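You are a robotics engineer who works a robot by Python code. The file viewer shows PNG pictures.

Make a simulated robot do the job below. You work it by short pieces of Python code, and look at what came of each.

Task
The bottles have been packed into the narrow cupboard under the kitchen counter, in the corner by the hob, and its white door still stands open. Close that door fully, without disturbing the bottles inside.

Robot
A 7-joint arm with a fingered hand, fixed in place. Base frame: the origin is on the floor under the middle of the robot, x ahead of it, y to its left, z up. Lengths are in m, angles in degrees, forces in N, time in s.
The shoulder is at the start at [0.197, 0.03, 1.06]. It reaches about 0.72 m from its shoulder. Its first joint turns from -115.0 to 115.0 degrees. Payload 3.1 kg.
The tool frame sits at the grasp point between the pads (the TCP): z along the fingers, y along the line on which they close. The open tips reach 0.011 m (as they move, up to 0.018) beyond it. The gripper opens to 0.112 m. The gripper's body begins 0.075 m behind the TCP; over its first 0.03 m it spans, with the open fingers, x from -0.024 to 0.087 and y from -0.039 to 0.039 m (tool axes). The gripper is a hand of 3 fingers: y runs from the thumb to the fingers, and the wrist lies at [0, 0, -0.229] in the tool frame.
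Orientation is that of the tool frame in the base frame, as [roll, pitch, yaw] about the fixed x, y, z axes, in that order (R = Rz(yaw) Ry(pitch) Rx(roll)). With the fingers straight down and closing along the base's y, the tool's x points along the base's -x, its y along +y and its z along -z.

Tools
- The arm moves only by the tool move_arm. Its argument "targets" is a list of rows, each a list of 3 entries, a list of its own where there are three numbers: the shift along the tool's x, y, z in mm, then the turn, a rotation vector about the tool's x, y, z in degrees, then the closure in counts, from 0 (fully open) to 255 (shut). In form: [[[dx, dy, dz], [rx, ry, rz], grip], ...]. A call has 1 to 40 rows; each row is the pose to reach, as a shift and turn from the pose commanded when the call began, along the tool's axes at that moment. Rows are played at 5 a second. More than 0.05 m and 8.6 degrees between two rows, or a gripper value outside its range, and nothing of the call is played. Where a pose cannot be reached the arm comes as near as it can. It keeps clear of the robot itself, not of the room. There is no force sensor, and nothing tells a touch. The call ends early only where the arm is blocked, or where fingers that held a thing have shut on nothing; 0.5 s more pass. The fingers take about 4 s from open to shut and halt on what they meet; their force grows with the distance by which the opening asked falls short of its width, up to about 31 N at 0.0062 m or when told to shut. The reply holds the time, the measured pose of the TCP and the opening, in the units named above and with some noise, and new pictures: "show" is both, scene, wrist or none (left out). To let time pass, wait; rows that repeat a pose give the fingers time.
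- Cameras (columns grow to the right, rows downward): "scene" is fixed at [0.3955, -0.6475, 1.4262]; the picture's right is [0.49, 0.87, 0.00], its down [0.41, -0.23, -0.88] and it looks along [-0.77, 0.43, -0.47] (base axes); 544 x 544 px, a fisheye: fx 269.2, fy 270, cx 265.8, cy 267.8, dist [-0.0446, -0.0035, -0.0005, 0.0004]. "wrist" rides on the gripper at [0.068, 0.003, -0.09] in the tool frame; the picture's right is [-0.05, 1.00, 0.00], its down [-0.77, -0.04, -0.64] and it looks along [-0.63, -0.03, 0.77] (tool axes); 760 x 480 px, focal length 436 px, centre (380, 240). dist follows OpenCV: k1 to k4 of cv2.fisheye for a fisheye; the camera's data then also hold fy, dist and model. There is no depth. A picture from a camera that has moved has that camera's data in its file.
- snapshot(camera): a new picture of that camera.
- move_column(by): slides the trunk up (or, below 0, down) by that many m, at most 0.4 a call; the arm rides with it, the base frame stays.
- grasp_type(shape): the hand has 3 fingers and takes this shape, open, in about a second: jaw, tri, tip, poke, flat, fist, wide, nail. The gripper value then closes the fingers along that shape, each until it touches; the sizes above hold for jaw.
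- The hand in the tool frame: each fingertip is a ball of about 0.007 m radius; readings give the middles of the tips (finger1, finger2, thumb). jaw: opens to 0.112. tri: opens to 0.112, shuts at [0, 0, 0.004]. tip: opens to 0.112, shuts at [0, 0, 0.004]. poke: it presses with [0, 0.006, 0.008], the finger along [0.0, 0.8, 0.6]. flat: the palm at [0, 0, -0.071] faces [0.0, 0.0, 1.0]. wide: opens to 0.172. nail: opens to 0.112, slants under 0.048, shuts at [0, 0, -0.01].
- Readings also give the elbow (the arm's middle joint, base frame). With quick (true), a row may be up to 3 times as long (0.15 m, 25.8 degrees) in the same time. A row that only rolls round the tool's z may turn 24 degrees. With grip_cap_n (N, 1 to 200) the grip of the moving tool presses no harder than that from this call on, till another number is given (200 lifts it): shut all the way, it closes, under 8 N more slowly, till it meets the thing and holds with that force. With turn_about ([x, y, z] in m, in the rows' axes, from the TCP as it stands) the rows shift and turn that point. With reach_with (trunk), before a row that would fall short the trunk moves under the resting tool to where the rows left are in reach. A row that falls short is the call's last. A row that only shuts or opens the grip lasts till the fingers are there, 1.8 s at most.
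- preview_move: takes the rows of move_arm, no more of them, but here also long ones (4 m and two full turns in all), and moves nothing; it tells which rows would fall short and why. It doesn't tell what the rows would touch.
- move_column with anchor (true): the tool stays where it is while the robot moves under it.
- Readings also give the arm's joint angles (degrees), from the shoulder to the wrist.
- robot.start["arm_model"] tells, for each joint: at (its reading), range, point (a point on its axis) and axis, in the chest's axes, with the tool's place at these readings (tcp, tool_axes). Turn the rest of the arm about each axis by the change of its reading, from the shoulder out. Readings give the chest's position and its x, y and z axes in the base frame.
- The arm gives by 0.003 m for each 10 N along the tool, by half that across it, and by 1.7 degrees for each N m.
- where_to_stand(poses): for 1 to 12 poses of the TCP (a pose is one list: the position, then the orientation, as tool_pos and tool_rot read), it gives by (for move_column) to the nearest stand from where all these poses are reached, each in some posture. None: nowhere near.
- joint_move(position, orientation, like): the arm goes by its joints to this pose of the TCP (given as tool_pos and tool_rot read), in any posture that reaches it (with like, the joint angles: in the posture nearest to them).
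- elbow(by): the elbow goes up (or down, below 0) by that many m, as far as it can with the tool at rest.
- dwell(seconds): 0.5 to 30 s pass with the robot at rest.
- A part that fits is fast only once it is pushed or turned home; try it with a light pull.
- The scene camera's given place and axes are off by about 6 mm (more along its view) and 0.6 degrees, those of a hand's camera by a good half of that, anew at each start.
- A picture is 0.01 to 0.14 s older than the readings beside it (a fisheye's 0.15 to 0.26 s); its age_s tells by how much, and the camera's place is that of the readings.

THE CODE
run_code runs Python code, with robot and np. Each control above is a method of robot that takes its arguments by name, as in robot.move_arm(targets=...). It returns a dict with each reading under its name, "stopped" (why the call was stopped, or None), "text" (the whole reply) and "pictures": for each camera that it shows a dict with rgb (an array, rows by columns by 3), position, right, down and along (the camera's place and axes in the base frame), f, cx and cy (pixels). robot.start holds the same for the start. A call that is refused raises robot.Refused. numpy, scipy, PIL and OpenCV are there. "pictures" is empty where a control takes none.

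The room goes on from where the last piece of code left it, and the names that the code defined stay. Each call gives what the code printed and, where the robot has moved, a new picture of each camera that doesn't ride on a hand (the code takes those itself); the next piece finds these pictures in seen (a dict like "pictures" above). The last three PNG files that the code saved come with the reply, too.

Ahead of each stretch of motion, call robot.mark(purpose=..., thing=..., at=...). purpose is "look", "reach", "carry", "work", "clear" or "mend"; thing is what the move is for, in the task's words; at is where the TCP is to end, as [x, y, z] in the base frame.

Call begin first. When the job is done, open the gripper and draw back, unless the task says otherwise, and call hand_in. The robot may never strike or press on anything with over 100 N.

Request:
begin()

```text
The code runs in /workdir/runs/start0.
clock: 0.0
tool_pos: [0.2822, 0.2843, 0.95]
tool_rot: [-179.8, 0.0, -180.0]
opening: 0.112
shape: jaw
fingertips: [[0.0102, 0.0621, 0.0045], [-0.0099, 0.0623, 0.0056], [-0.0006, -0.0632, 0.0037]]
joint angles: [-12.1, -59.4, 10.2, 121.8, 0.0, 48.0, -18.5]
elbow: [0.2208, 0.1, 1.3031]
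trunk travel left (down, up): [-0.657, 0.333]
chest position: [0.0008, 0.0019, 1.0787]
chest axes: [[1.0, -0.0002, -0.0009], [0.0002, 1.0, -0.0022], [0.0009, 0.0022, 1.0]]
at 0 s; pictures: scene
```

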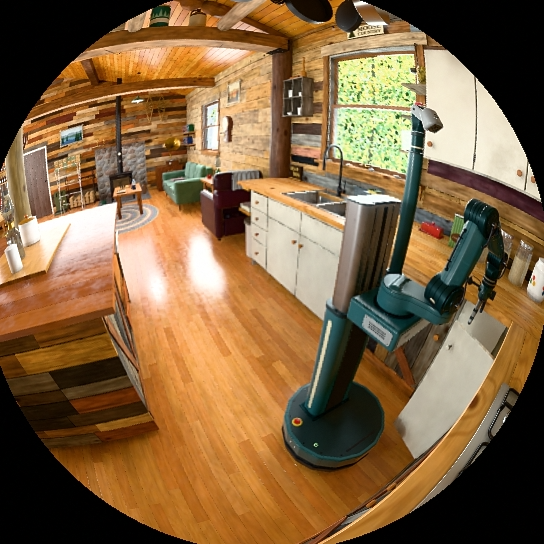

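```python
from PIL import Image
import cv2, json
print({k:v for k,v in robot.start.items() if k!='pictures'})
s=robot.snapshot(camera='scene'); w=robot.snapshot(camera='wrist')
S=s['pictures']['scene']; W=w['pictures']['wrist']
for P in (S,W): print({k:v for k,v in P.items() if k!='rgb'})
Image.fromarray(S['rgb'][230:520,330:544]).resize((214*4,290*4),Image.LANCZOS).save('s_crop.png')
Image.fromarray(W['rgb']).resize((1520,960),Image.LANCZOS).save('w.png')
```

```text
{'stopped': None, 'text': 'clock: 0.0\ntool_pos: [0.2822, 0.2843, 0.95]\ntool_rot: [-179.8, 0.0, -180.0]\nopening: 0.112\nshape: jaw\nfingertips: [[0.0102, 0.0621, 0.0045], [-0.0099, 0.0623, 0.0056], [-0.0006, -0.0632, 0.0037]]\njoint angles: [-12.1, -59.4, 10.2, 121.8, 0.0, 48.0, -18.5]\nelbow: [0.2208, 0.1, 1.3031]\ntrunk travel left (down, up): [-0.657, 0.333]\nchest position: [0.0008, 0.0019, 1.0787]\nchest axes: [[1.0, -0.0002, -0.0009], [0.0002, 1.0, -0.0022], [0.0009, 0.0022, 1.0]]', 'clock': 0.0, 'tool_pos': [0.2822, 0.2843, 0.95], 'tool_rot': [-179.8, 0.0, -180.0], 'opening': 0.112, 'shape': 'jaw', 'fingertips': [[0.0102, 0.0621, 0.0045], [-0.0099, 0.0623, 0.0056], [-0.0006, -0.0632, 0.0037]], 'joint angles': [-12.1, -59.4, 10.2, 121.8, 0.0, 48.0, -18.5], 'elbow': [0.2208, 0.1, 1.3031], 'trunk travel left (down, up)': [-0.657, 0.333], 'chest position': [0.0008, 0.0019, 1.0787], 'chest axes': [[1.0, -0.0002, -0.0009], [0.0002, 1.0, -0.0022], [0.0009, 0.0022, 1.0]], 'arm_model': {'at': [-12.09, -59.39, 10.16, 121.82, 0.03, 47.96, -18.53], 'range': [[-112.0, 112.0], [-135.0, 135.0], [-18.0, 155.0], [2.0, 147.0], [-164.0, 164.0], [-115.0, 115.0], [-172.0, 172.0]], 'point': [[0.0591, -0.0022, -0.0998], [0.196, 0.027, -0.0197], [0.196, 0.0269, 0.0003], [0.2194, 0.097, 0.2264], [0.2437, 0.1695, 0.2028],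 [0.2803, 0.2786, 0.0998], [0.2803, 0.2789, 0.0298]], 'axis': [[0.0009, 0.0022, -1.0], [0.0009, 0.0022, -1.0], [-0.9482, 0.3177, -0.0001], [-0.9482, 0.3177, -0.0001], [0.2368, 0.7064, -0.6671], [-0.9481, 0.318, 0.0002], [0.0009, 0.0034, -1.0]], 'slides': [False, False, False, False, False, False, False], 'tcp': [0.2805, 0.2794, -0.129], 'tool_axes': [[-1.0, 0.0001, -0.0009], [0.0001, 1.0, 0.0034], [0.0009, 0.0034, -1.0]]}}
{'position': array([ 0.3955, -0.6475,  1.4262]), 'right': array([0.4929, 0.8701, 0.    ]), 'down': array([ 0.41  , -0.2323, -0.882 ]), 'along': array([-0.7674,  0.4347, -0.4712]), 'f': 269.2, 'cx': 265.8, 'cy': 267.8, 'fy': 270.0, 'dist': array([-0.0446, -0.0035, -0.0005,  0.0004]), 'model': 'fisheye', 'age_s': 0.167}
{'position': array([0.2146, 0.2862, 1.0399]), 'right': array([ 4.870e-02,  9.988e-01, -5.000e-04]), 'down': array([ 0.7715, -0.0373,  0.6352]), 'along': array([ 0.6344, -0.0313, -0.7724]), 'f': 436.1, 'cx': 380.0, 'cy': 240.0, 'age_s': 0.025}
at 0 s; pictures: s_crop.png, w.png
```

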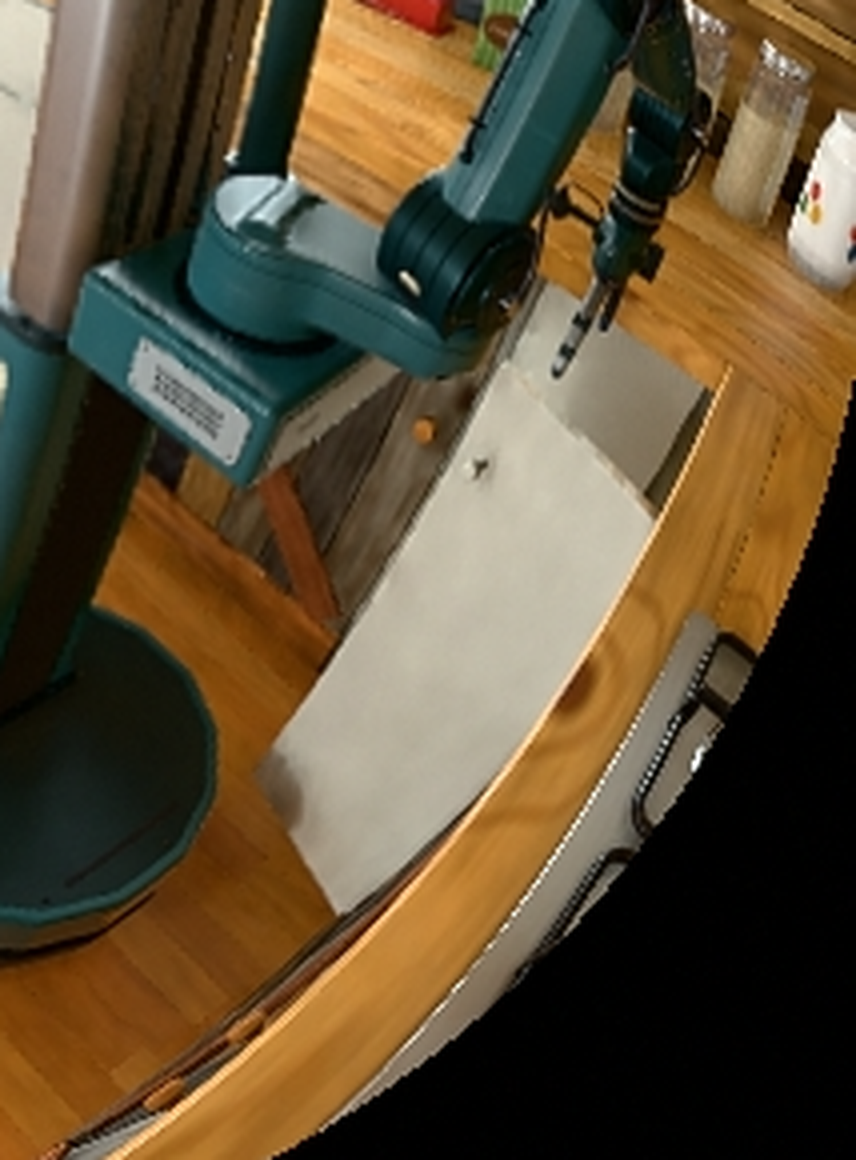

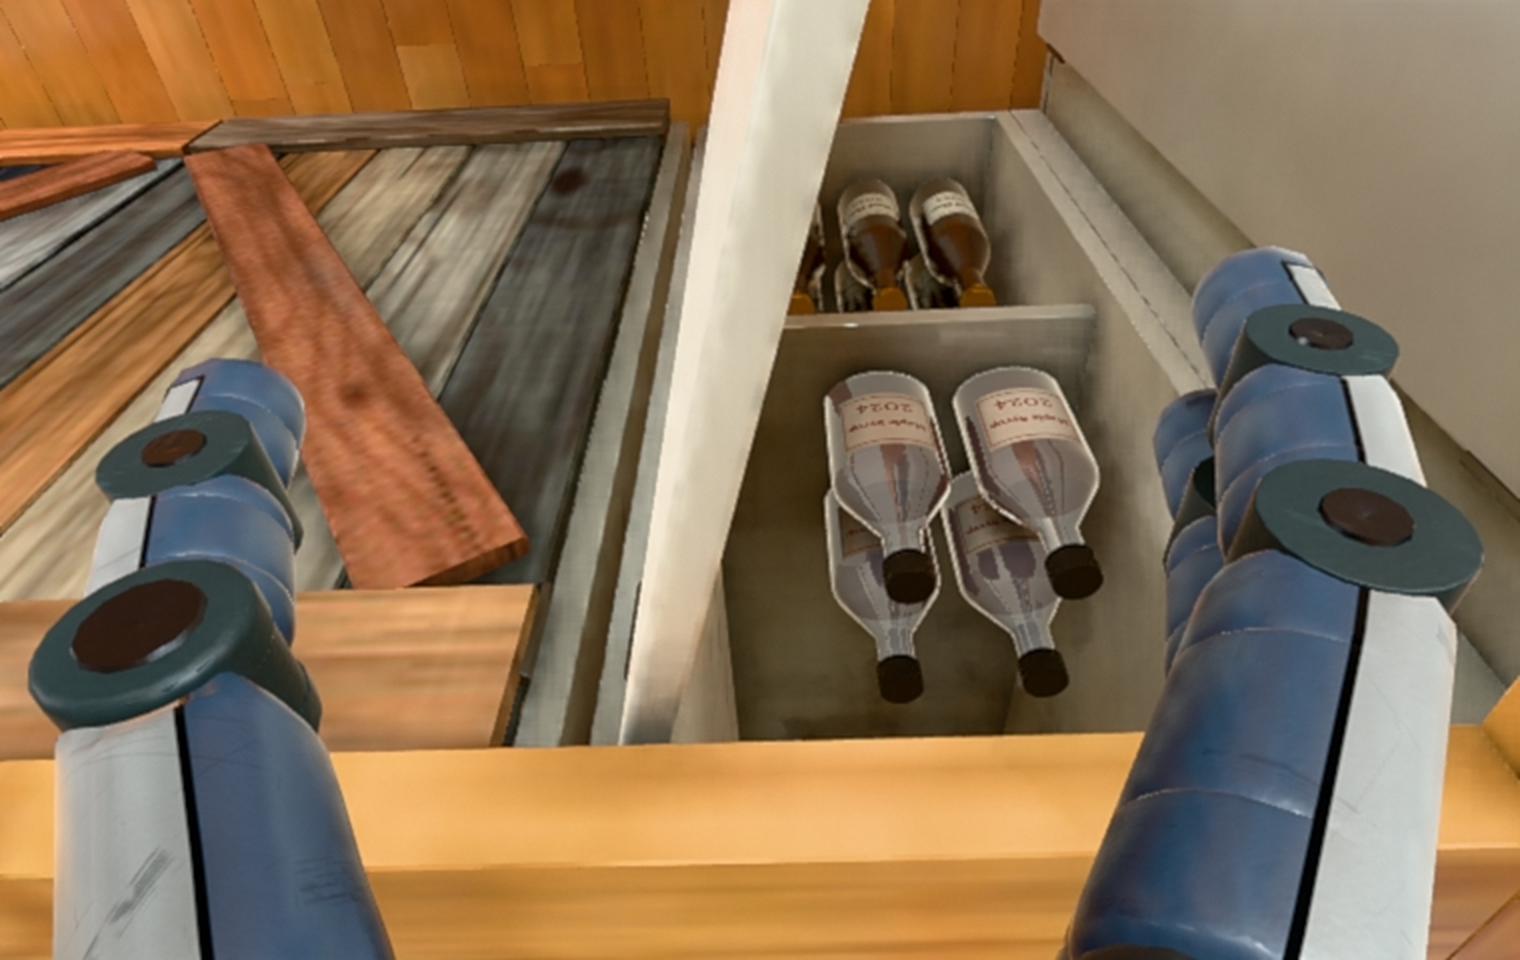

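```python
np.set_printoptions(precision=4,suppress=True)
def ray(P,u,v):
    if P.get('model')=='fisheye':
        K=np.array([[P['f'],0,P['cx']],[0,P['fy'],P['cy']],[0,0,1]])
        x,y=cv2.fisheye.undistortPoints(np.array([[[u,v]]],float),K,np.array(P['dist']))[0,0]
    else:
        x=(u-P['cx'])/P['f']; y=(v-P['cy'])/P['f']
    d=x*np.array(P['right'])+y*np.array(P['down'])+np.array(P['along'])
    return np.array(P['position']),d/np.linalg.norm(d)
def hit(P,u,v,ax,val):
    o,d=ray(P,u,v); return o+d*(val-o[ax])/d[ax]
def proj(P,X):
    X=np.atleast_2d(X)-P['position']
    c=np.stack([X@P['right'],X@P['down'],X@P['along']],1)
    if P.get('model')=='fisheye':
        r=np.hypot(c[:,0],c[:,1]); th=np.arctan2(r,c[:,2]); k=P['dist']
        td=th*(1+k[0]*th**2+k[1]*th**4+k[2]*th**6+k[3]*th**8)
        return np.stack([P['cx']+P['f']*td*c[:,0]/r,P['cy']+P['fy']*td*c[:,1]/r],1)
    return np.stack([P['cx']+P['f']*c[:,0]/c[:,2],P['cy']+P['f']*c[:,1]/c[:,2]],1)
def tri(*rs):
    A=np.zeros((3,3));b=np.zeros(3)
    for o,d in rs:
        M=np.eye(3)-np.outer(d,d);A+=M;b+=M@o
    X=np.linalg.solve(A,b)
    return X,[np.linalg.norm(np.cross(X-o,d)) for o,d in rs]
sc=lambda u,v:(330+(u+.5)/4-.5,230+(v+.5)/4-.5)
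print('counter inner corner top',tri(ray(S,*sc(728,366)),ray(W,1490/2,848/2)))
for z in (0,0.02,0.05,0.1):
    print('z',z,'door bottom free',hit(S,*sc(258,772),2,z),'bottom',hit(S,*sc(338,915),2,z))
    print('   wrist cupboard bottom',hit(W,845/2,119/2,2,z),hit(W,997/2,112/2,2,z),hit(W,1040/2,110/2,2,z),hit(W,690/2,124/2,2,z))
for z in (0.8,0.83,0.85,0.87,0.9,0.92):
    print('z',z,'door top free',hit(S,*sc(503,368),2,z),'top',hit(S,*sc(652,523),2,z))
    print('   wrist door top',hit(W,770/2,0,2,z),hit(W,868/2,0,2,z),hit(W,622/2,735/2,2,z),hit(W,670/2,735/2,2,z))
    print('   counter edge',hit(W,400/2,868/2,2,z),hit(W,1080/2,856/2,2,z),hit(S,*sc(728,366),2,z),hit(S,*sc(480,800),2,z),hit(S,*sc(110,1150),2,z))
Image.fromarray(S['rgb'][285:385,430:530]).resize((1000,1000),Image.BICUBIC).save('s_crop.png')
```

```text
counter inner corner top (array([0.4503, 0.4707, 0.9167]), [np.float64(0.004430144443016005), np.float64(0.004430144443015935)])
z 0 door bottom free [0.1925 0.3651 0.    ] bottom [0.4767 0.2731 0.    ]
   wrist cupboard bottom [0.5358 0.368  0.    ] [0.5365 0.5419 0.    ] [0.5367 0.5907 0.    ] [0.5327 0.1892 0.    ]
z 0.02 door bottom free [0.1953 0.3509 0.02  ] bottom [0.4756 0.2602 0.02  ]
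   wrist cupboard bottom [0.5297 0.3665 0.02  ] [0.5303 0.537  0.02  ] [0.5305 0.5849 0.02  ] [0.5266 0.1911 0.02  ]
z 0.05 door bottom free [0.1996 0.3296 0.05  ] bottom [0.4739 0.2408 0.05  ]
   wrist cupboard bottom [0.5204 0.3641 0.05  ] [0.521  0.5296 0.05  ] [0.5212 0.5761 0.05  ] [0.5174 0.1939 0.05  ]
z 0.1 door bottom free [0.2067 0.2941 0.1   ] bottom [0.471  0.2085 0.1   ]
   wrist cupboard bottom [0.5049 0.3602 0.1   ] [0.5056 0.5173 0.1   ] [0.5057 0.5615 0.1   ] [0.5021 0.1985 0.1   ]
z 0.8 door top free [0.1978 0.3949 0.8   ] top [0.4547 0.3157 0.8   ]
   wrist door top [0.2596 0.2863 0.8   ] [0.2608 0.3103 0.8   ] [0.5631 0.2043 0.8   ] [0.5642 0.2268 0.8   ]
   counter edge [0.6837 0.0607 0.8   ] [0.6883 0.4397 0.8   ] [0.4616 0.7139 0.8   ] [ 0.4579 -0.0944  0.8   ] [ 0.4534 -0.4559  0.8   ]
z 0.83 door top free [0.2073 0.3449 0.83  ] top [0.4519 0.2695 0.83  ]
   wrist door top [0.254  0.2863 0.83  ] [0.255  0.3073 0.83  ] [0.5196 0.2146 0.83  ] [0.5205 0.2342 0.83  ]
   counter edge [0.6251 0.0889 0.83  ] [0.6291 0.4205 0.83  ] [0.4585 0.6486 0.83  ] [ 0.4549 -0.1209  0.83  ] [ 0.4506 -0.4651  0.83  ]
z 0.85 door top free [0.2136 0.3116 0.85  ] top [0.45   0.2387 0.85  ]
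   wrist door top [0.2502 0.2863 0.85  ] [0.2511 0.3053 0.85  ] [0.4905 0.2214 0.85  ] [0.4913 0.2392 0.85  ]
   counter edge [0.586  0.1077 0.85  ] [0.5896 0.4077 0.85  ] [0.4564 0.6052 0.85  ] [ 0.4529 -0.1385  0.85  ] [ 0.4488 -0.4712  0.85  ]
z 0.87 door top free [0.2199 0.2783 0.87  ] top [0.4481 0.208  0.87  ]
   wrist door top [0.2465 0.2863 0.87  ] [0.2473 0.3033 0.87  ] [0.4614 0.2282 0.87  ] [0.4622 0.2441 0.87  ]
   counter edge [0.5469 0.1265 0.87  ] [0.5501 0.3949 0.87  ] [0.4542 0.5617 0.87  ] [ 0.4509 -0.1562  0.87  ] [ 0.4469 -0.4773  0.87  ]
z 0.9 door top free [0.2294 0.2284 0.9   ] top [0.4453 0.1618 0.9   ]
   wrist door top [0.2408 0.2863 0.9   ] [0.2415 0.3003 0.9   ] [0.4179 0.2384 0.9   ] [0.4185 0.2516 0.9   ]
   counter edge [0.4882 0.1547 0.9   ] [0.4909 0.3757 0.9   ] [0.4511 0.4965 0.9   ] [ 0.448  -0.1827  0.9   ] [ 0.4442 -0.4865  0.9   ]
z 0.92 door top free [0.2357 0.1951 0.92  ] top [0.4434 0.1311 0.92  ]
   wrist door top [0.2371 0.2863 0.92  ] [0.2377 0.2983 0.92  ] [0.3888 0.2453 0.92  ] [0.3893 0.2565 0.92  ]
   counter edge [0.4491 0.1735 0.92  ] [0.4514 0.3629 0.92  ] [0.449 0.453 0.92 ] [ 0.446  -0.2004  0.92  ] [ 0.4423 -0.4926  0.92  ]
at 0 s; pictures: s_crop.png
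```

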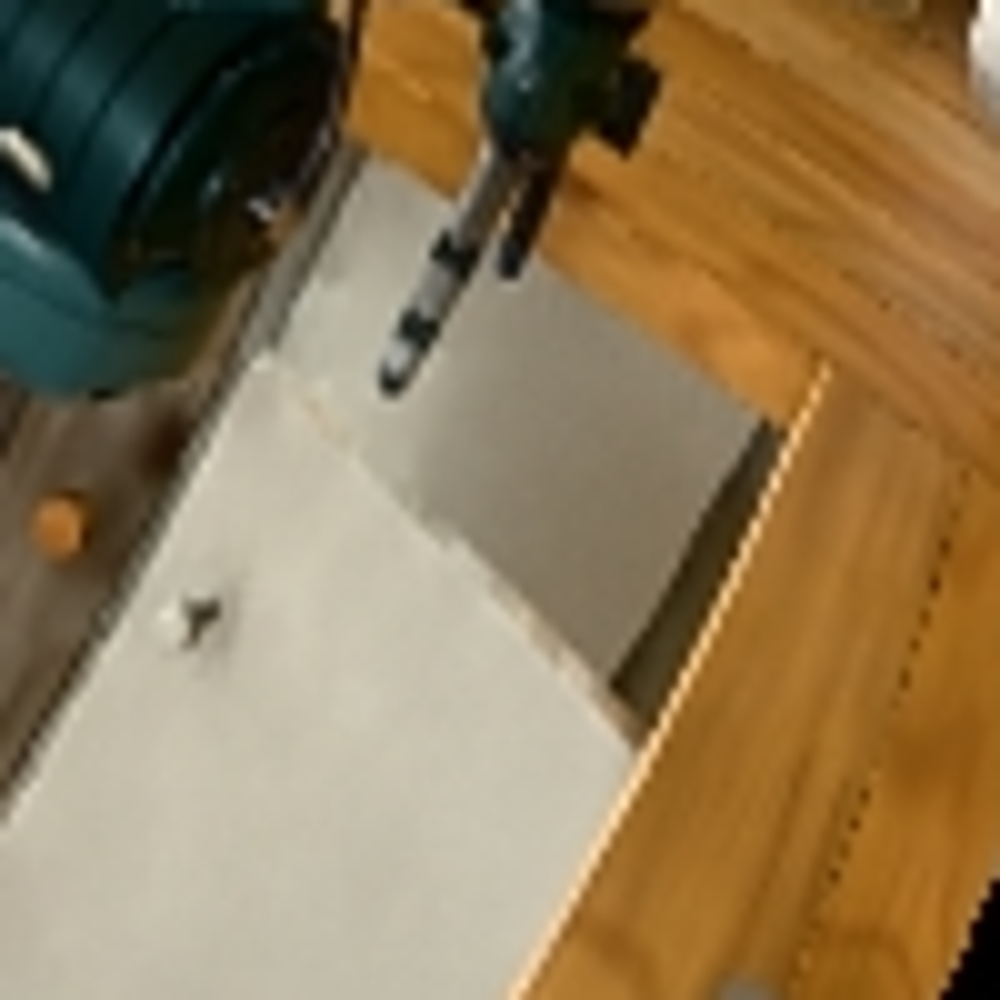

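```python
def crop(P,u0,v0,u1,v1,k,name,pts=None,gam=1.0):
    a=P['rgb'][v0:v1,u0:u1].astype(float)/255
    im=np.array(Image.fromarray((a**gam*255).astype(np.uint8)).resize(((u1-u0)*k,(v1-v0)*k),Image.BICUBIC))
    for u in range((u0+19)//20*20,u1,20):
        x=int((u-u0+.5)*k); cv2.line(im,(x,0),(x,8),(0,255,255),1); cv2.putText(im,str(u),(x-12,20),0,0.4,(0,255,255),1)
    for v in range((v0+19)//20*20,v1,20):
        y=int((v-v0+.5)*k); cv2.line(im,(0,y),(8,y),(0,255,255),1); cv2.putText(im,str(v),(10,y+4),0,0.4,(0,255,255),1)
    if pts is not None:
        for u,v in pts: cv2.circle(im,(int((u-u0+.5)*k),int((v-v0+.5)*k)),2,(255,0,0),-1)
    Image.fromarray(im).save(name)
crop(W,280,0,600,200,4,'a.png'); crop(W,240,240,440,460,5,'b.png'); crop(W,560,220,760,480,4,'c.png')
print('box on hand',hit(S,496,293,1,0.284),hit(S,493,300,1,0.284))
print('knob',[hit(S,448,346.5,1,y) for y in (0.25,0.26,0.27,0.28)])
for z in (0.08,0.1,0.12): print(z,'side door corner',hit(W,520,17,2,z),'hinge bottom',hit(W,350,80,2,z),hit(W,364,0,2,z))
print('counter underside',hit(W,300,372.5,0,0.452),hit(W,540,367,0,0.453),hit(W,740,362,0,0.453))
```

```text
box on hand [0.3314 0.284  1.0547] [0.3309 0.284  1.0261]
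knob [array([0.244 , 0.25  , 0.7746]), array([0.2423, 0.26  , 0.7673]), array([0.2406, 0.27  , 0.7601]), array([0.2389, 0.28  , 0.7528])]
0.08 side door corner [0.4381 0.556  0.08  ] hinge bottom [0.5468 0.2038 0.08  ] [0.3926 0.2456 0.08  ]
0.1 side door corner [0.4335 0.5504 0.1   ] hinge bottom [0.5399 0.2055 0.1   ] [0.3889 0.2465 0.1   ]
0.12 side door corner [0.4288 0.5447 0.12  ] hinge bottom [0.533  0.2072 0.12  ] [0.3852 0.2473 0.12  ]
counter underside [0.452  0.2238 0.88  ] [0.453  0.3744 0.8802] [0.453  0.4958 0.8806]
at 0 s; pictures: a.png, b.png, c.png
```

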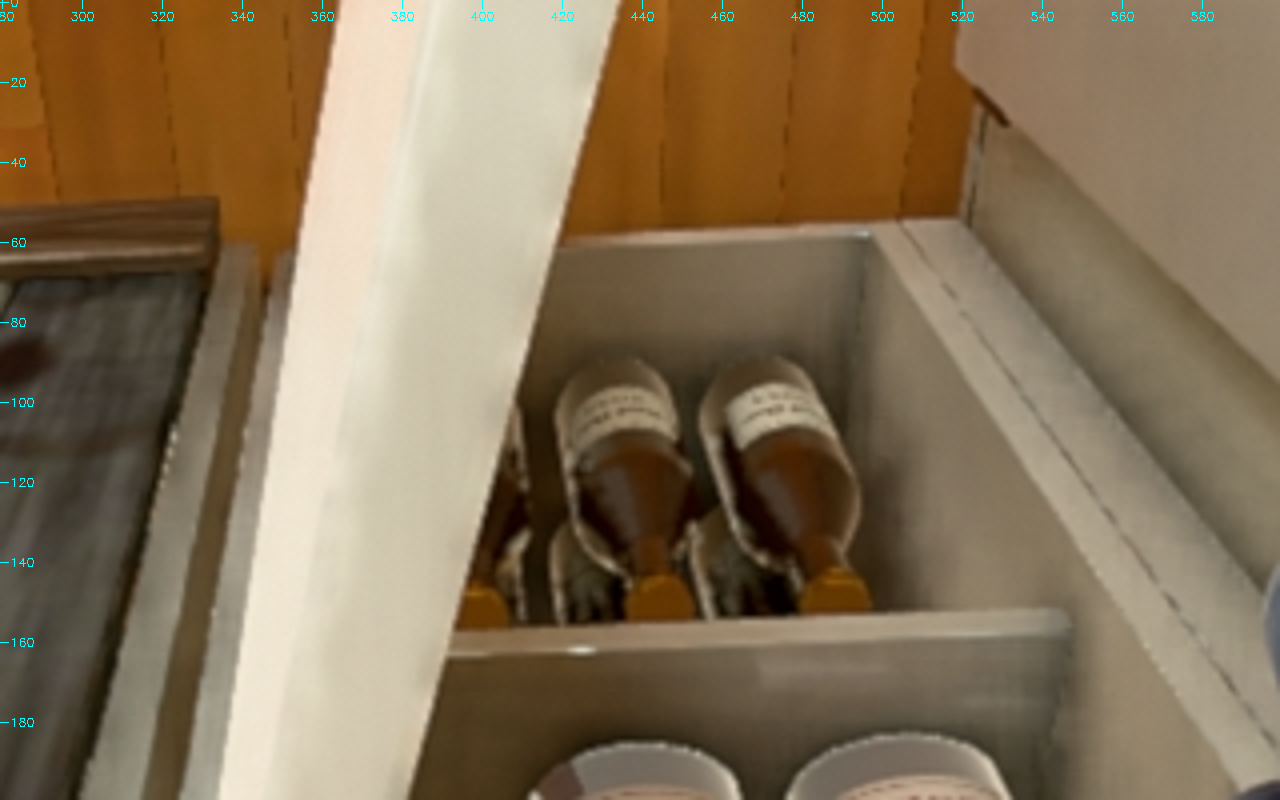

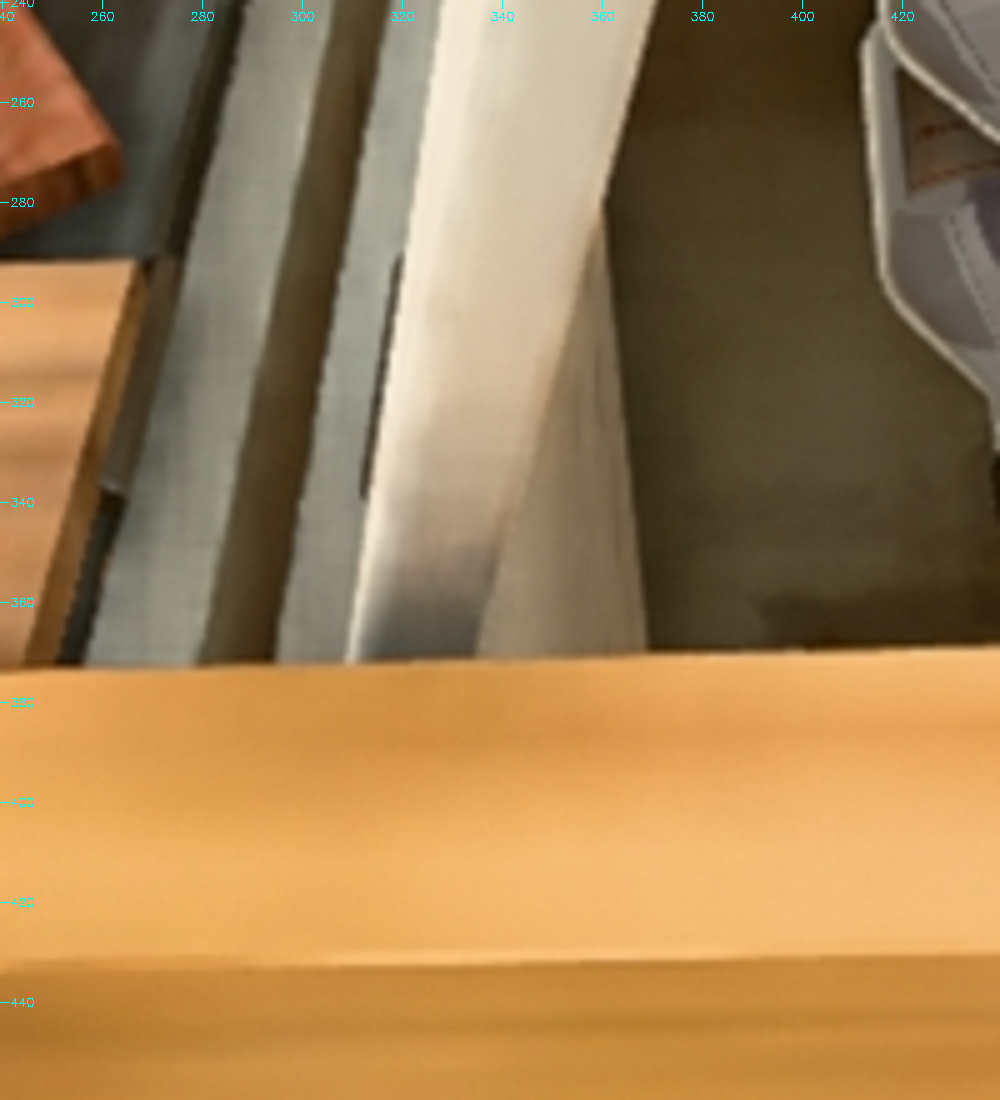

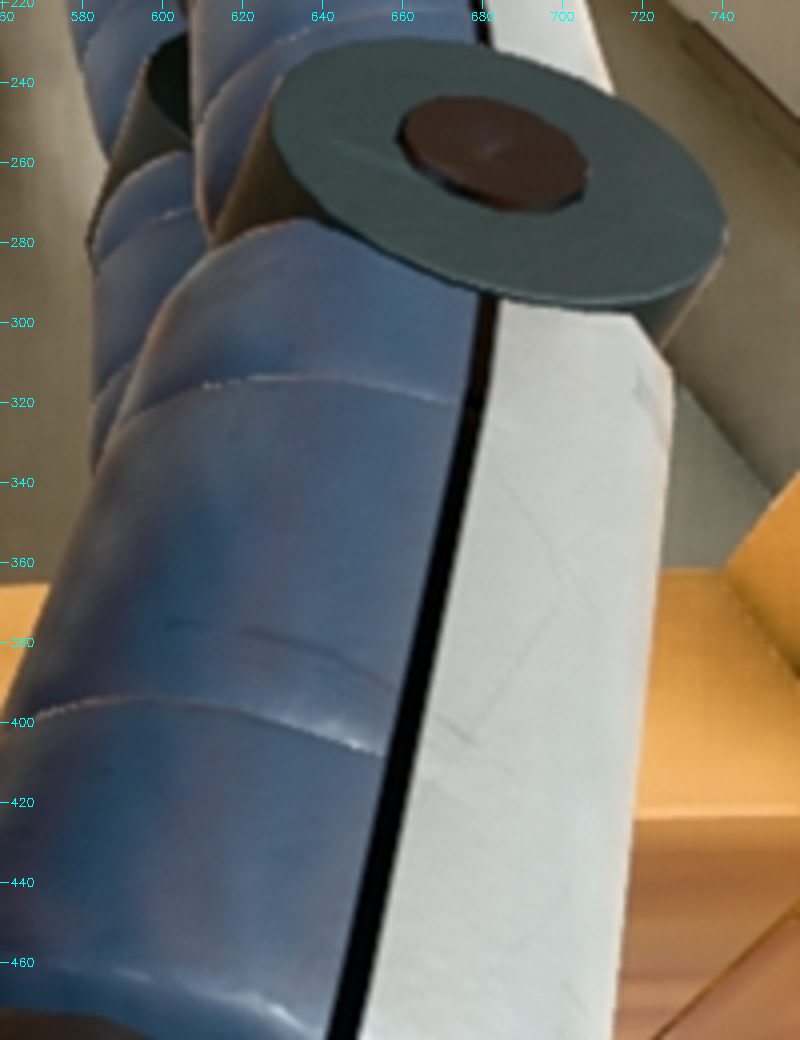

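```python
from scipy.spatial.transform import Rotation as Rot, Slerp
p0=np.array(robot.start['tool_pos']); R0=Rot.from_euler('xyz',robot.start['tool_rot'],degrees=True)
pts=[p0+R0.apply(q) for q in robot.start['fingertips']+[[0.068,0.003,-0.09],[-0.024,0,-0.075],[0.024,0,-0.075],[-0.024,0,-0.116],[0.024,0,-0.116],[0,0,-0.229],[-0.05,0,-0.116]]]
crop(S,440,235,530,335,10,'a.png',proj(S,np.array(pts)),gam=0.6)
def ori(az,tilt):
    return Rot.from_euler('z',az,degrees=True)*Rot.from_euler('y',-tilt,degrees=True)*Rot.from_matrix(np.diag([-1,1,-1.]))
def rows(pc,Rc,poses):
    return [[list(map(float,Rc.inv().apply(p-pc)*1000)),list(map(float,(Rc.inv()*R).as_rotvec(degrees=True))),int(g)] for p,R,g in poses]
H=np.array([0.495,0.218])
def doorpt(a,r,off,z):
    a=np.radians(a); e=np.array([-np.sin(a),np.cos(a)]); n=np.array([np.cos(a),np.sin(a)])
    return np.r_[H+r*e-off*n,z]
for az,t in [(45,55),(45,45),(50,40),(40,50)]:
    ps=[(np.array([0.29,0.20,0.90]),ori(az*.4,t*.4),100),(doorpt(75.5,0.19,0.045,0.77),ori(az,t),255)]
    for a in np.linspace(75,0,6):
        k=a/75; ps.append((doorpt(a,0.19,0.015,0.77),ori(15+(az-15)*k,60+(t-60)*k),255))
    print(az,t,robot.preview_move(targets=rows(p0,R0,ps))['text'])
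for z in (0.95,0.98):
    print([hit(S,*sc(*q),2,z) for q in [(80,278),(278,398),(400,335)]])
```

```text
45 55 would fall short: row 2, 3, 4, 5, 6, 7 (row 2: the arm would meet the robot's body; short by 0.066 m and 21.0 degrees; another posture of the arm reaches the last pose; with reach_with the robot looks for a place from which the rows are in reach)
fingertips at the last pose, as now bent (base frame): [[0.462, 0.467, 0.759], [0.472, 0.469, 0.777], [0.499, 0.347, 0.768]]
45 45 would fall short: row 2, 3, 4, 5, 6 (row 2: the arm would meet the robot's body; short by 0.041 m and 12.0 degrees; another posture of the arm reaches the last pose; with reach_with the robot looks for a place from which the rows are in reach)
fingertips at the last pose, as now bent (base frame): [[0.462, 0.467, 0.759], [0.472, 0.469, 0.777], [0.499, 0.347, 0.768]]
50 40 every row is in reach
fingertips at the last pose, as now bent (base frame): [[0.462, 0.467, 0.759], [0.472, 0.469, 0.777], [0.499, 0.347, 0.768]]
40 50 would fall short: row 2, 3, 4, 5, 6, 7 (row 2: the arm would meet the robot's body; short by 0.058 m and 17.0 degrees; another posture of the arm reaches the last pose; with reach_with the robot looks for a place from which the rows are in reach)
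fingertips at the last pose, as now bent (base frame): [[0.462, 0.467, 0.759], [0.472, 0.469, 0.777], [0.499, 0.347, 0.768]]
[array([-0.0638, -0.0795,  0.95  ]), array([ 0.1323, -0.0589,  0.95  ]), array([0.154, 0.1  , 0.95 ])]
[array([-0.0348, -0.1153,  0.98  ]), array([ 0.1489, -0.096 ,  0.98  ]), array([0.1692, 0.0529, 0.98  ])]
at 0 s; pictures: scene, a.png
```

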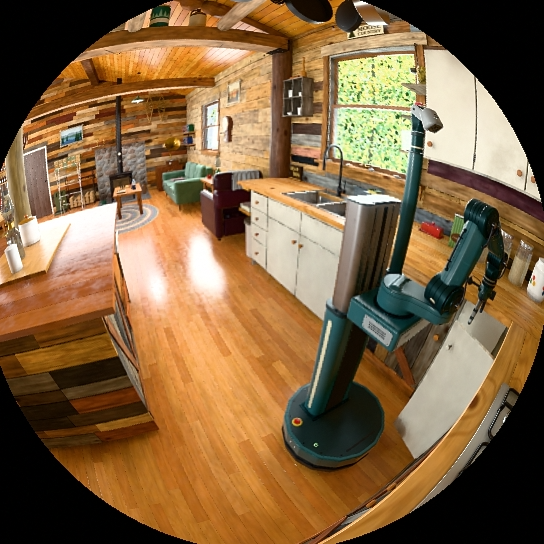

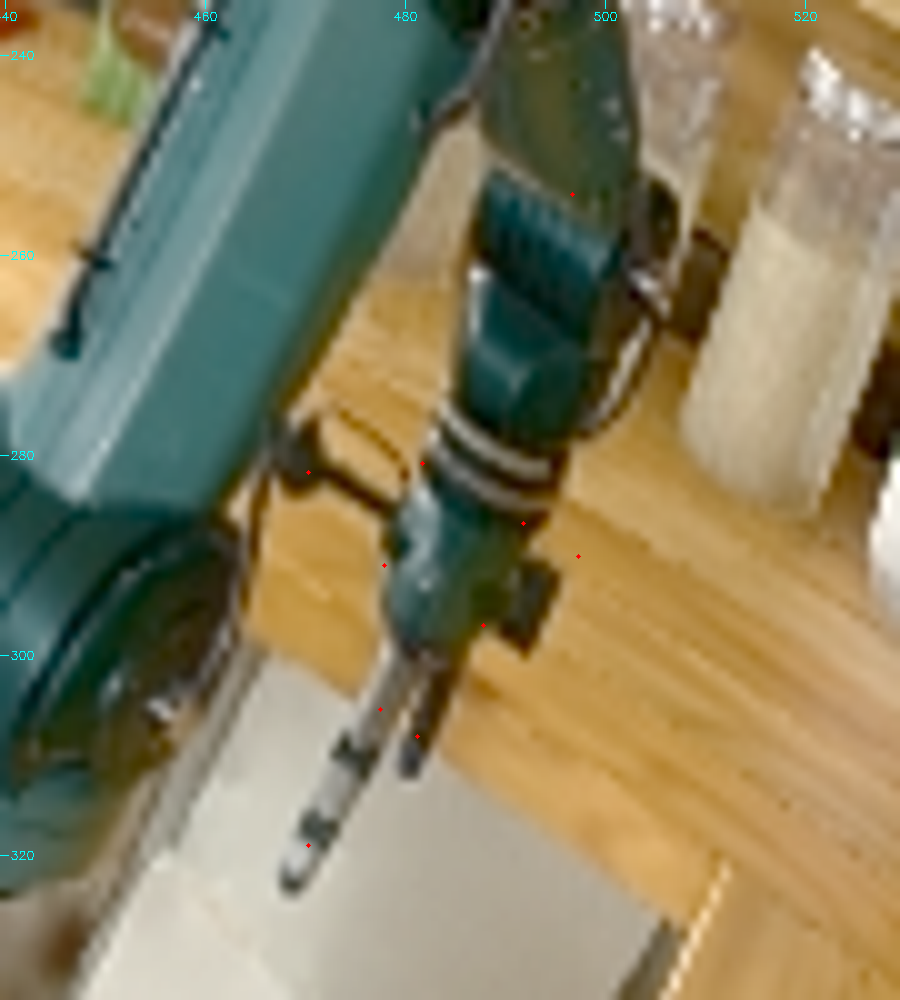

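```python
def boxpts(lo,hi,n=5):
    return np.array(np.meshgrid(*[np.linspace(a,b,n) for a,b in zip(lo,hi)])).reshape(3,-1).T
cyl=np.array([[0.038*np.cos(a),0.038*np.sin(a),z] for a in np.linspace(0,6.28,16) for z in np.linspace(-0.116,-0.26,8)])
body=np.vstack([boxpts([-0.024,-0.039,-0.116],[0.024,0.039,-0.075]),boxpts([0.024,-0.025,-0.115],[0.09,0.025,-0.075]),boxpts([-0.053,-0.02,-0.12],[-0.024,0.02,-0.078]),cyl])
def fingers(g):
    h=0.007+0.056*(1-g/255)
    return np.array([[0.01,h,0.004],[-0.01,h,0.004],[0,-h-0.001,0.003]])
def sdbox(X,lo,hi):
    q=np.maximum(np.array(lo)-X,X-np.array(hi)); return (np.linalg.norm(np.maximum(q,0),axis=1)+np.minimum(q.max(1),0)).min()
def todoor(X,a):
    a=np.radians(a); e=np.array([-np.sin(a),np.cos(a)]); n=np.array([np.cos(a),np.sin(a)])
    return np.c_[(X[:,:2]-H)@e,(X[:,:2]-H)@n,X[:,2]]
def clear(p,R,g,a):
    B=p+R.apply(body); F=p+R.apply(fingers(g))
    d=([0,0,0.1],[0.305,0.018,0.865]); kn=([0.24,-0.03,0.75],[0.28,0,0.79])
    return np.array([sdbox(todoor(F,a),*d)-0.007,sdbox(todoor(B,a),*d),sdbox(todoor(np.vstack([B,F]),a),*kn),sdbox(B,[0.45,-1,0.878],[1,1,0.92]),sdbox(B,[-1,0.49,0.878],[1,1,0.92])])
RP,ZP=0.18,0.785
def att(a):
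    k=np.clip(a/75.5,0,1); return ori(15+(45-15)*k,60+(38-60)*k)
pre=doorpt(75.5,RP,0.04,ZP); Rpre=att(75.5)
def bez(P,s):
    P=[np.array(q,float) for q in P]
    while len(P)>1: P=[a*(1-s)+b*s for a,b in zip(P,P[1:])]
    return P[0]
N=20; sl=Slerp([0,1],Rot.concatenate([R0,Rpre])); app=[]
for i in range(1,N+1):
    t=i/N; s=t*t*(3-2*t)
    app.append((bez([p0,[0.305,0.225,0.935],[0.31,0.20,0.85],pre],s),sl(s),min(255,int(255*i/17))))
for p,R,g in app: print(p,g,clear(p,R,g*0.8,75.5))
arc=[(doorpt(a,RP,0.014,ZP),att(a),255) for a in np.linspace(75.5,0,16)]
for a,(p,R,g) in zip(np.linspace(75.5,0,16),arc): print(round(a),p,clear(p,R,g,a))
print(robot.preview_move(targets=rows(p0,R0,app+arc))['text'])
```

```text
[0.2827 0.283  0.9497] 15 [0.0865 0.1593 0.1616 0.1574 0.1977]
[0.2841 0.2794 0.9486] 30 [0.0828 0.1573 0.1608 0.1566 0.2006]
[0.2862 0.2739 0.9465] 45 [0.0777 0.1535 0.1596 0.1551 0.2048]
[0.2888 0.2669 0.9431] 60 [0.0715 0.1482 0.1555 0.1528 0.2099]
[0.2916 0.2591 0.9382] 75 [0.0642 0.1418 0.1484 0.1497 0.2155]
[0.2946 0.2508 0.9314] 90 [0.0561 0.1348 0.14   0.1457 0.2211]
[0.2975 0.2427 0.9227] 105 [0.0472 0.1274 0.1304 0.141  0.2267]
[0.3002 0.2351 0.9121] 120 [0.0363 0.1189 0.1197 0.1357 0.2319]
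[0.3027 0.2284 0.8998] 135 [0.0252 0.1078 0.108  0.1304 0.2367]
[0.3047 0.223  0.8862] 150 [0.0172 0.097  0.0952 0.1256 0.2411]
[0.3064 0.2189 0.8719] 165 [0.0093 0.087  0.0819 0.1219 0.2453]
[0.3078 0.2163 0.8571] 180 [0.0115 0.077  0.069  0.1198 0.2491]
[0.3088 0.2152 0.8427] 195 [0.015  0.0672 0.0576 0.1195 0.2526]
[0.3095 0.2153 0.829 ] 210 [0.0171 0.0577 0.0489 0.1209 0.2554]
[0.31   0.2165 0.8166] 225 [0.0182 0.0506 0.0437 0.1231 0.2571]
[0.3103 0.2183 0.8058] 240 [0.0184 0.0462 0.042  0.1252 0.2578]
[0.3105 0.2204 0.797 ] 255 [0.0181 0.0442 0.0432 0.127  0.2576]
[0.3106 0.2224 0.7905] 255 [0.0165 0.0408 0.0425 0.1284 0.2568]
[0.3107 0.2238 0.7864] 255 [0.0153 0.0386 0.0421 0.1293 0.2562]
[0.3107 0.2243 0.785 ] 255 [0.0149 0.038  0.0419 0.1296 0.2559]
76 [0.3172 0.2495 0.785 ] [-0.0055  0.0169  0.0442  0.1231  0.2308]
70 [0.3207 0.265  0.785 ] [-0.0053  0.0187  0.0451  0.122   0.2163]
65 [0.3255 0.2801 0.785 ] [-0.0052  0.0209  0.0462  0.1198  0.2019]
60 [0.3316 0.2947 0.785 ] [-0.0049  0.0234  0.0478  0.1163  0.1869]
55 [0.3389 0.3088 0.785 ] [-0.0047  0.0262  0.0496  0.1117  0.1724]
50 [0.3475 0.3221 0.785 ] [-0.0044  0.0291  0.0517  0.1059  0.1586]
45 [0.3572 0.3347 0.785 ] [-0.004   0.0322  0.0523  0.0992  0.1455]
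40 [0.368  0.3463 0.785 ] [-0.0036  0.0353  0.0525  0.0914  0.1333]
35 [0.3797 0.3569 0.785 ] [-0.0032  0.0385  0.0527  0.0827  0.122 ]
30 [0.3924 0.3665 0.785 ] [-0.0028  0.0417  0.0528  0.0732  0.1118]
25 [0.4058 0.375  0.785 ] [-0.0023  0.0448  0.053   0.0629  0.1028]
20 [0.4199 0.3822 0.785 ] [-0.0017  0.0459  0.0526  0.0521  0.0949]
15 [0.4346 0.3881 0.785 ] [-0.0012  0.0468  0.0521  0.0407  0.0883]
10 [0.4498 0.3928 0.785 ] [-0.0006  0.0476  0.0517  0.029   0.083 ]
5 [0.4653 0.3961 0.785 ] [0.     0.0482 0.0514 0.0175 0.0791]
0 [0.481 0.398 0.785] [0.0006 0.0487 0.0511 0.0088 0.0763]
every row is in reach
fingertips at the last pose, as now bent (base frame): [[0.463, 0.457, 0.774], [0.473, 0.459, 0.792], [0.5, 0.337, 0.783]]
at 0 s; pictures: scene
```

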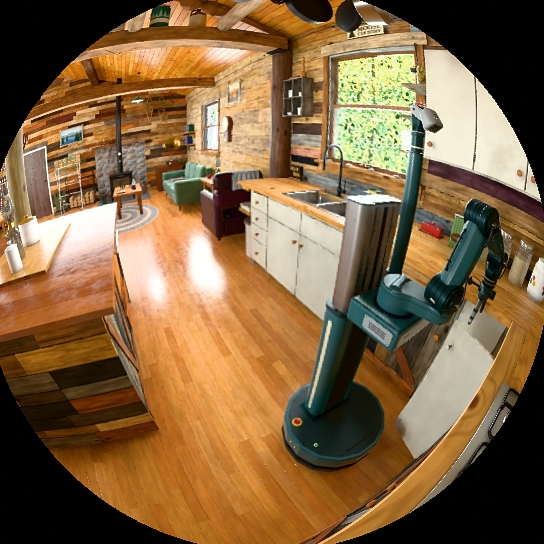

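```python
RP,ZP=0.18,0.765
pre=doorpt(75.5,RP,0.042,ZP); Rpre=att(75.5)
N=22; sl=Slerp([0,1],Rot.concatenate([R0,Rpre])); app=[]
for i in range(1,N+1):
    t=i/N; s=t*t*(3-2*t)
    app.append((bez([p0,[0.305,0.205,0.94],[0.312,0.195,0.85],pre],s),sl(s),min(255,int(255*i/19))))
for p,R,g in app: print(p,g,clear(p,R,g*0.85,75.5))
arc=[(doorpt(a,RP,0.014,ZP),att(a),255) for a in np.linspace(75.5,0,16)]
for a,(p,R,g) in list(zip(np.linspace(75.5,0,16),arc))[::3]: print(round(a),p,clear(p,R,g,a))
print(robot.preview_move(targets=rows(p0,R0,app+arc))['text'])
```

```text
[0.2826 0.2829 0.9498] 13 [0.0867 0.1595 0.1618 0.1575 0.1979]
[0.2838 0.2789 0.9492] 26 [0.0832 0.1581 0.1615 0.157  0.2012]
[0.2855 0.2728 0.9479] 40 [0.0787 0.1554 0.1611 0.156  0.2063]
[0.2878 0.2651 0.9456] 53 [0.0734 0.1516 0.1575 0.1545 0.2124]
[0.2904 0.2565 0.9421] 67 [0.0676 0.1471 0.1518 0.1522 0.2191]
[0.2932 0.2476 0.937 ] 80 [0.0617 0.1422 0.1452 0.149  0.2258]
[0.2959 0.2388 0.9302] 93 [0.0548 0.1368 0.1378 0.145  0.2322]
[0.2987 0.2307 0.9216] 107 [0.0461 0.1296 0.1294 0.1403 0.2379]
[0.3012 0.2236 0.9112] 120 [0.0371 0.1205 0.1195 0.135  0.2429]
[0.3035 0.2178 0.8991] 134 [0.0296 0.1107 0.1081 0.1296 0.247 ]
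[0.3054 0.2133 0.8856] 147 [0.0212 0.1009 0.0956 0.1247 0.2505]
[0.307  0.2104 0.8711] 161 [0.0168 0.0906 0.0826 0.1207 0.2534]
[0.3083 0.2089 0.856 ] 174 [0.019  0.0797 0.07   0.1183 0.2559]
[0.3093 0.2087 0.8407] 187 [0.0214 0.0686 0.0586 0.1179 0.2582]
[0.3099 0.2096 0.8257] 201 [0.0227 0.0585 0.0499 0.1194 0.26  ]
[0.3103 0.2113 0.8115] 214 [0.0231 0.051  0.0448 0.1216 0.2609]
[0.3104 0.2136 0.7986] 228 [0.0229 0.0468 0.0441 0.1238 0.2612]
[0.3105 0.2161 0.7873] 241 [0.0222 0.0422 0.0453 0.1258 0.261 ]
[0.3104 0.2185 0.778 ] 255 [0.0216 0.039  0.0466 0.1277 0.2599]
[0.3103 0.2206 0.7709] 255 [0.0199 0.0378 0.0457 0.1296 0.2592]
[0.3102 0.2219 0.7665] 255 [0.0187 0.0374 0.0451 0.1309 0.2587]
[0.3102 0.2224 0.765 ] 255 [0.0183 0.0372 0.0449 0.1314 0.2586]
76 [0.3172 0.2495 0.765 ] [-0.0055  0.0092  0.028   0.1245  0.2315]
60 [0.3316 0.2947 0.765 ] [-0.0049  0.0192  0.0336  0.1179  0.1892]
45 [0.3572 0.3347 0.765 ] [-0.004   0.0298  0.0406  0.1014  0.1501]
30 [0.3924 0.3665 0.765 ] [-0.0028  0.0404  0.0488  0.0766  0.1183]
15 [0.4346 0.3881 0.765 ] [-0.0012  0.0462  0.0521  0.0476  0.0969]
0 [0.481 0.398 0.765] [0.0006 0.0485 0.051  0.0259 0.0845]
every row is in reach
fingertips at the last pose, as now bent (base frame): [[0.463, 0.457, 0.754], [0.473, 0.459, 0.772], [0.5, 0.337, 0.763]]
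at 0 s; pictures: scene
```

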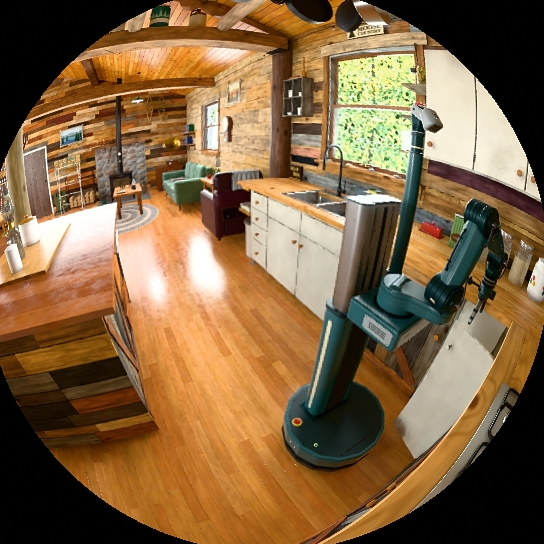

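```python
robot.mark(purpose='reach',thing='the white cupboard door',at=[float(x) for x in pre])
r1=robot.move_arm(targets=rows(p0,R0,app),show='both')
print(r1['text']); pc,Rc=pre,Rpre
print(pc,Rc.as_euler('xyz',degrees=True))
W1=r1['pictures']['wrist']; S1=r1['pictures']['scene']
crop(W1,0,0,760,480,2,'w.png'); crop(S1,330,200,544,480,4,'s.png')
```

```text
clock: 5.7
tool_pos: [0.3095, 0.2215, 0.766]
tool_rot: [179.9, 38.2, -135.0]
opening: 0.0002
shape: jaw
fingertips: [[0.0101, -0.0019, 0.0028], [-0.0103, -0.0016, 0.003], [0.0003, 0.006, -0.0019]]
joint angles: [59.1, -131.3, 59.0, 121.2, -153.0, 38.4, 90.3]
elbow: [0.1976, 0.0881, 1.1736]
joints allow a turn about the tool's z of: [80.0, -280.0]
trunk travel left (down, up): [-0.657, 0.333]
chest position: [-0.0002, 0.0002, 1.0786]
chest axes: [[1.0, 0.0, -0.0003], [0.0, 1.0, -0.0011], [0.0003, 0.0011, 1.0]]
[0.3102 0.2224 0.765 ] [-180.   38. -135.]
at 6 s; pictures: scene, w.png, s.png
```

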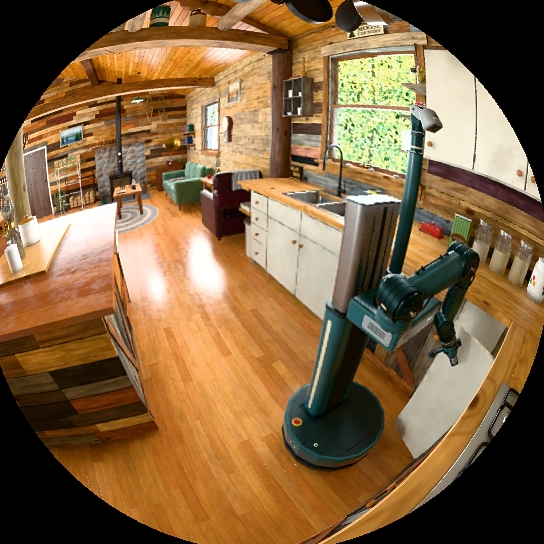

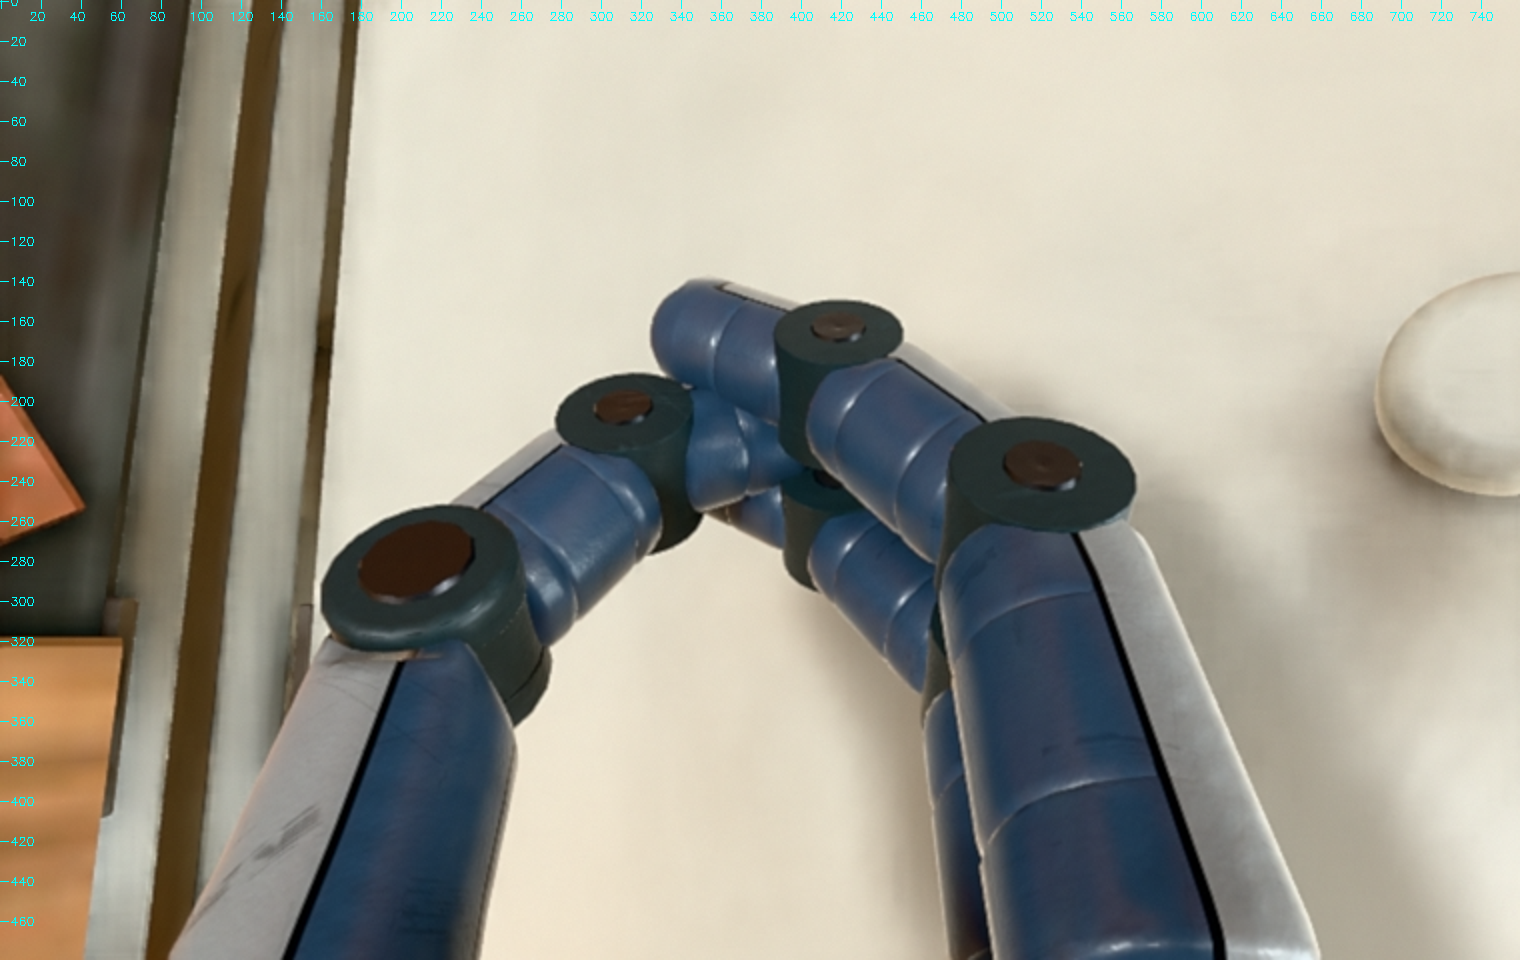

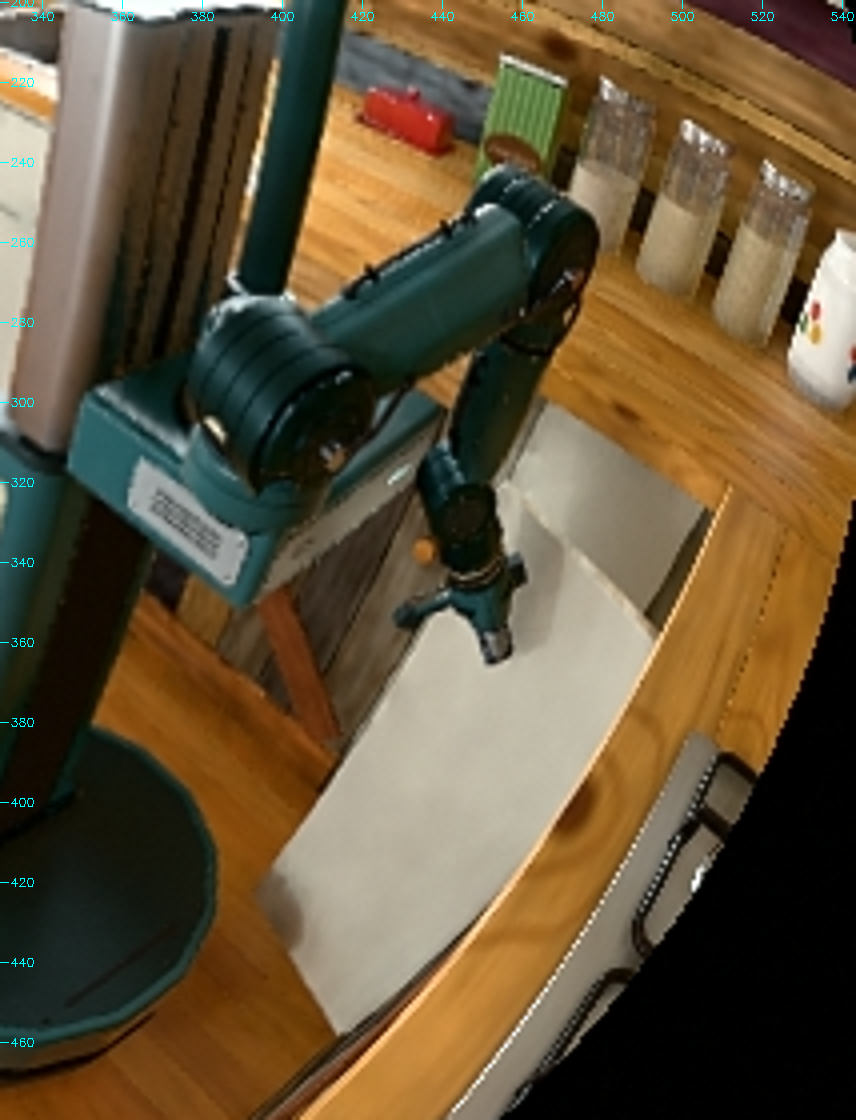

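```python
for n,a,b in [('plank',(262.5,267.5),(41,252)),('rail',(267,291.5),(60.5,322)),('woodhinge bottom',(274,291),(65,300)),('woodhinge top',(262,337),(53,407)),('white hinge bottom',(320,291),(152,302))]:
    print(n,tri(ray(W,*a),ray(W1,*b)))
def vline(obs):
    A=[];b=[]
    for P,u,v in obs:
        o,d=ray(P,u,v); n=np.array([-d[1],d[0]]); n/=np.linalg.norm(n); A.append(n); b.append(n@o[:2])
    return np.linalg.lstsq(np.array(A),np.array(b),rcond=None)[0]
print('stile left edge',vline([(W,305.5,300),(W1,115,300)]))
print('neighbour right edge',vline([(W,294,300),(W1,95,300)]))
print('door hinge edge',vline([(W,319.5,300),(W1,157,290)]))
crop(W1,0,220,200,440,5,'a.png')
```

```text
plank (array([0.4792, 0.1663, 0.751 ]), [np.float64(0.00045625582335417637), np.float64(0.0004562558233541375)])
rail (array([0.478 , 0.1769, 0.7826]), [np.float64(0.0006333572300989264), np.float64(0.0006333572300990177)])
woodhinge bottom (array([0.4887, 0.1788, 0.7718]), [np.float64(0.0004711841311317001), np.float64(0.00047118413113172005)])
woodhinge top (array([0.4895, 0.1788, 0.8211]), [np.float64(6.272493358393877e-05), np.float64(6.272493358396542e-05)])
white hinge bottom (array([0.4916, 0.2188, 0.7713]), [np.float64(0.0008570691357745856), np.float64(0.0008570691357745436)])
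stile left edge [0.5073 0.2034]
neighbour right edge [0.5048 0.1935]
door hinge edge [0.4917 0.2201]
at 6 s; pictures: a.png
```

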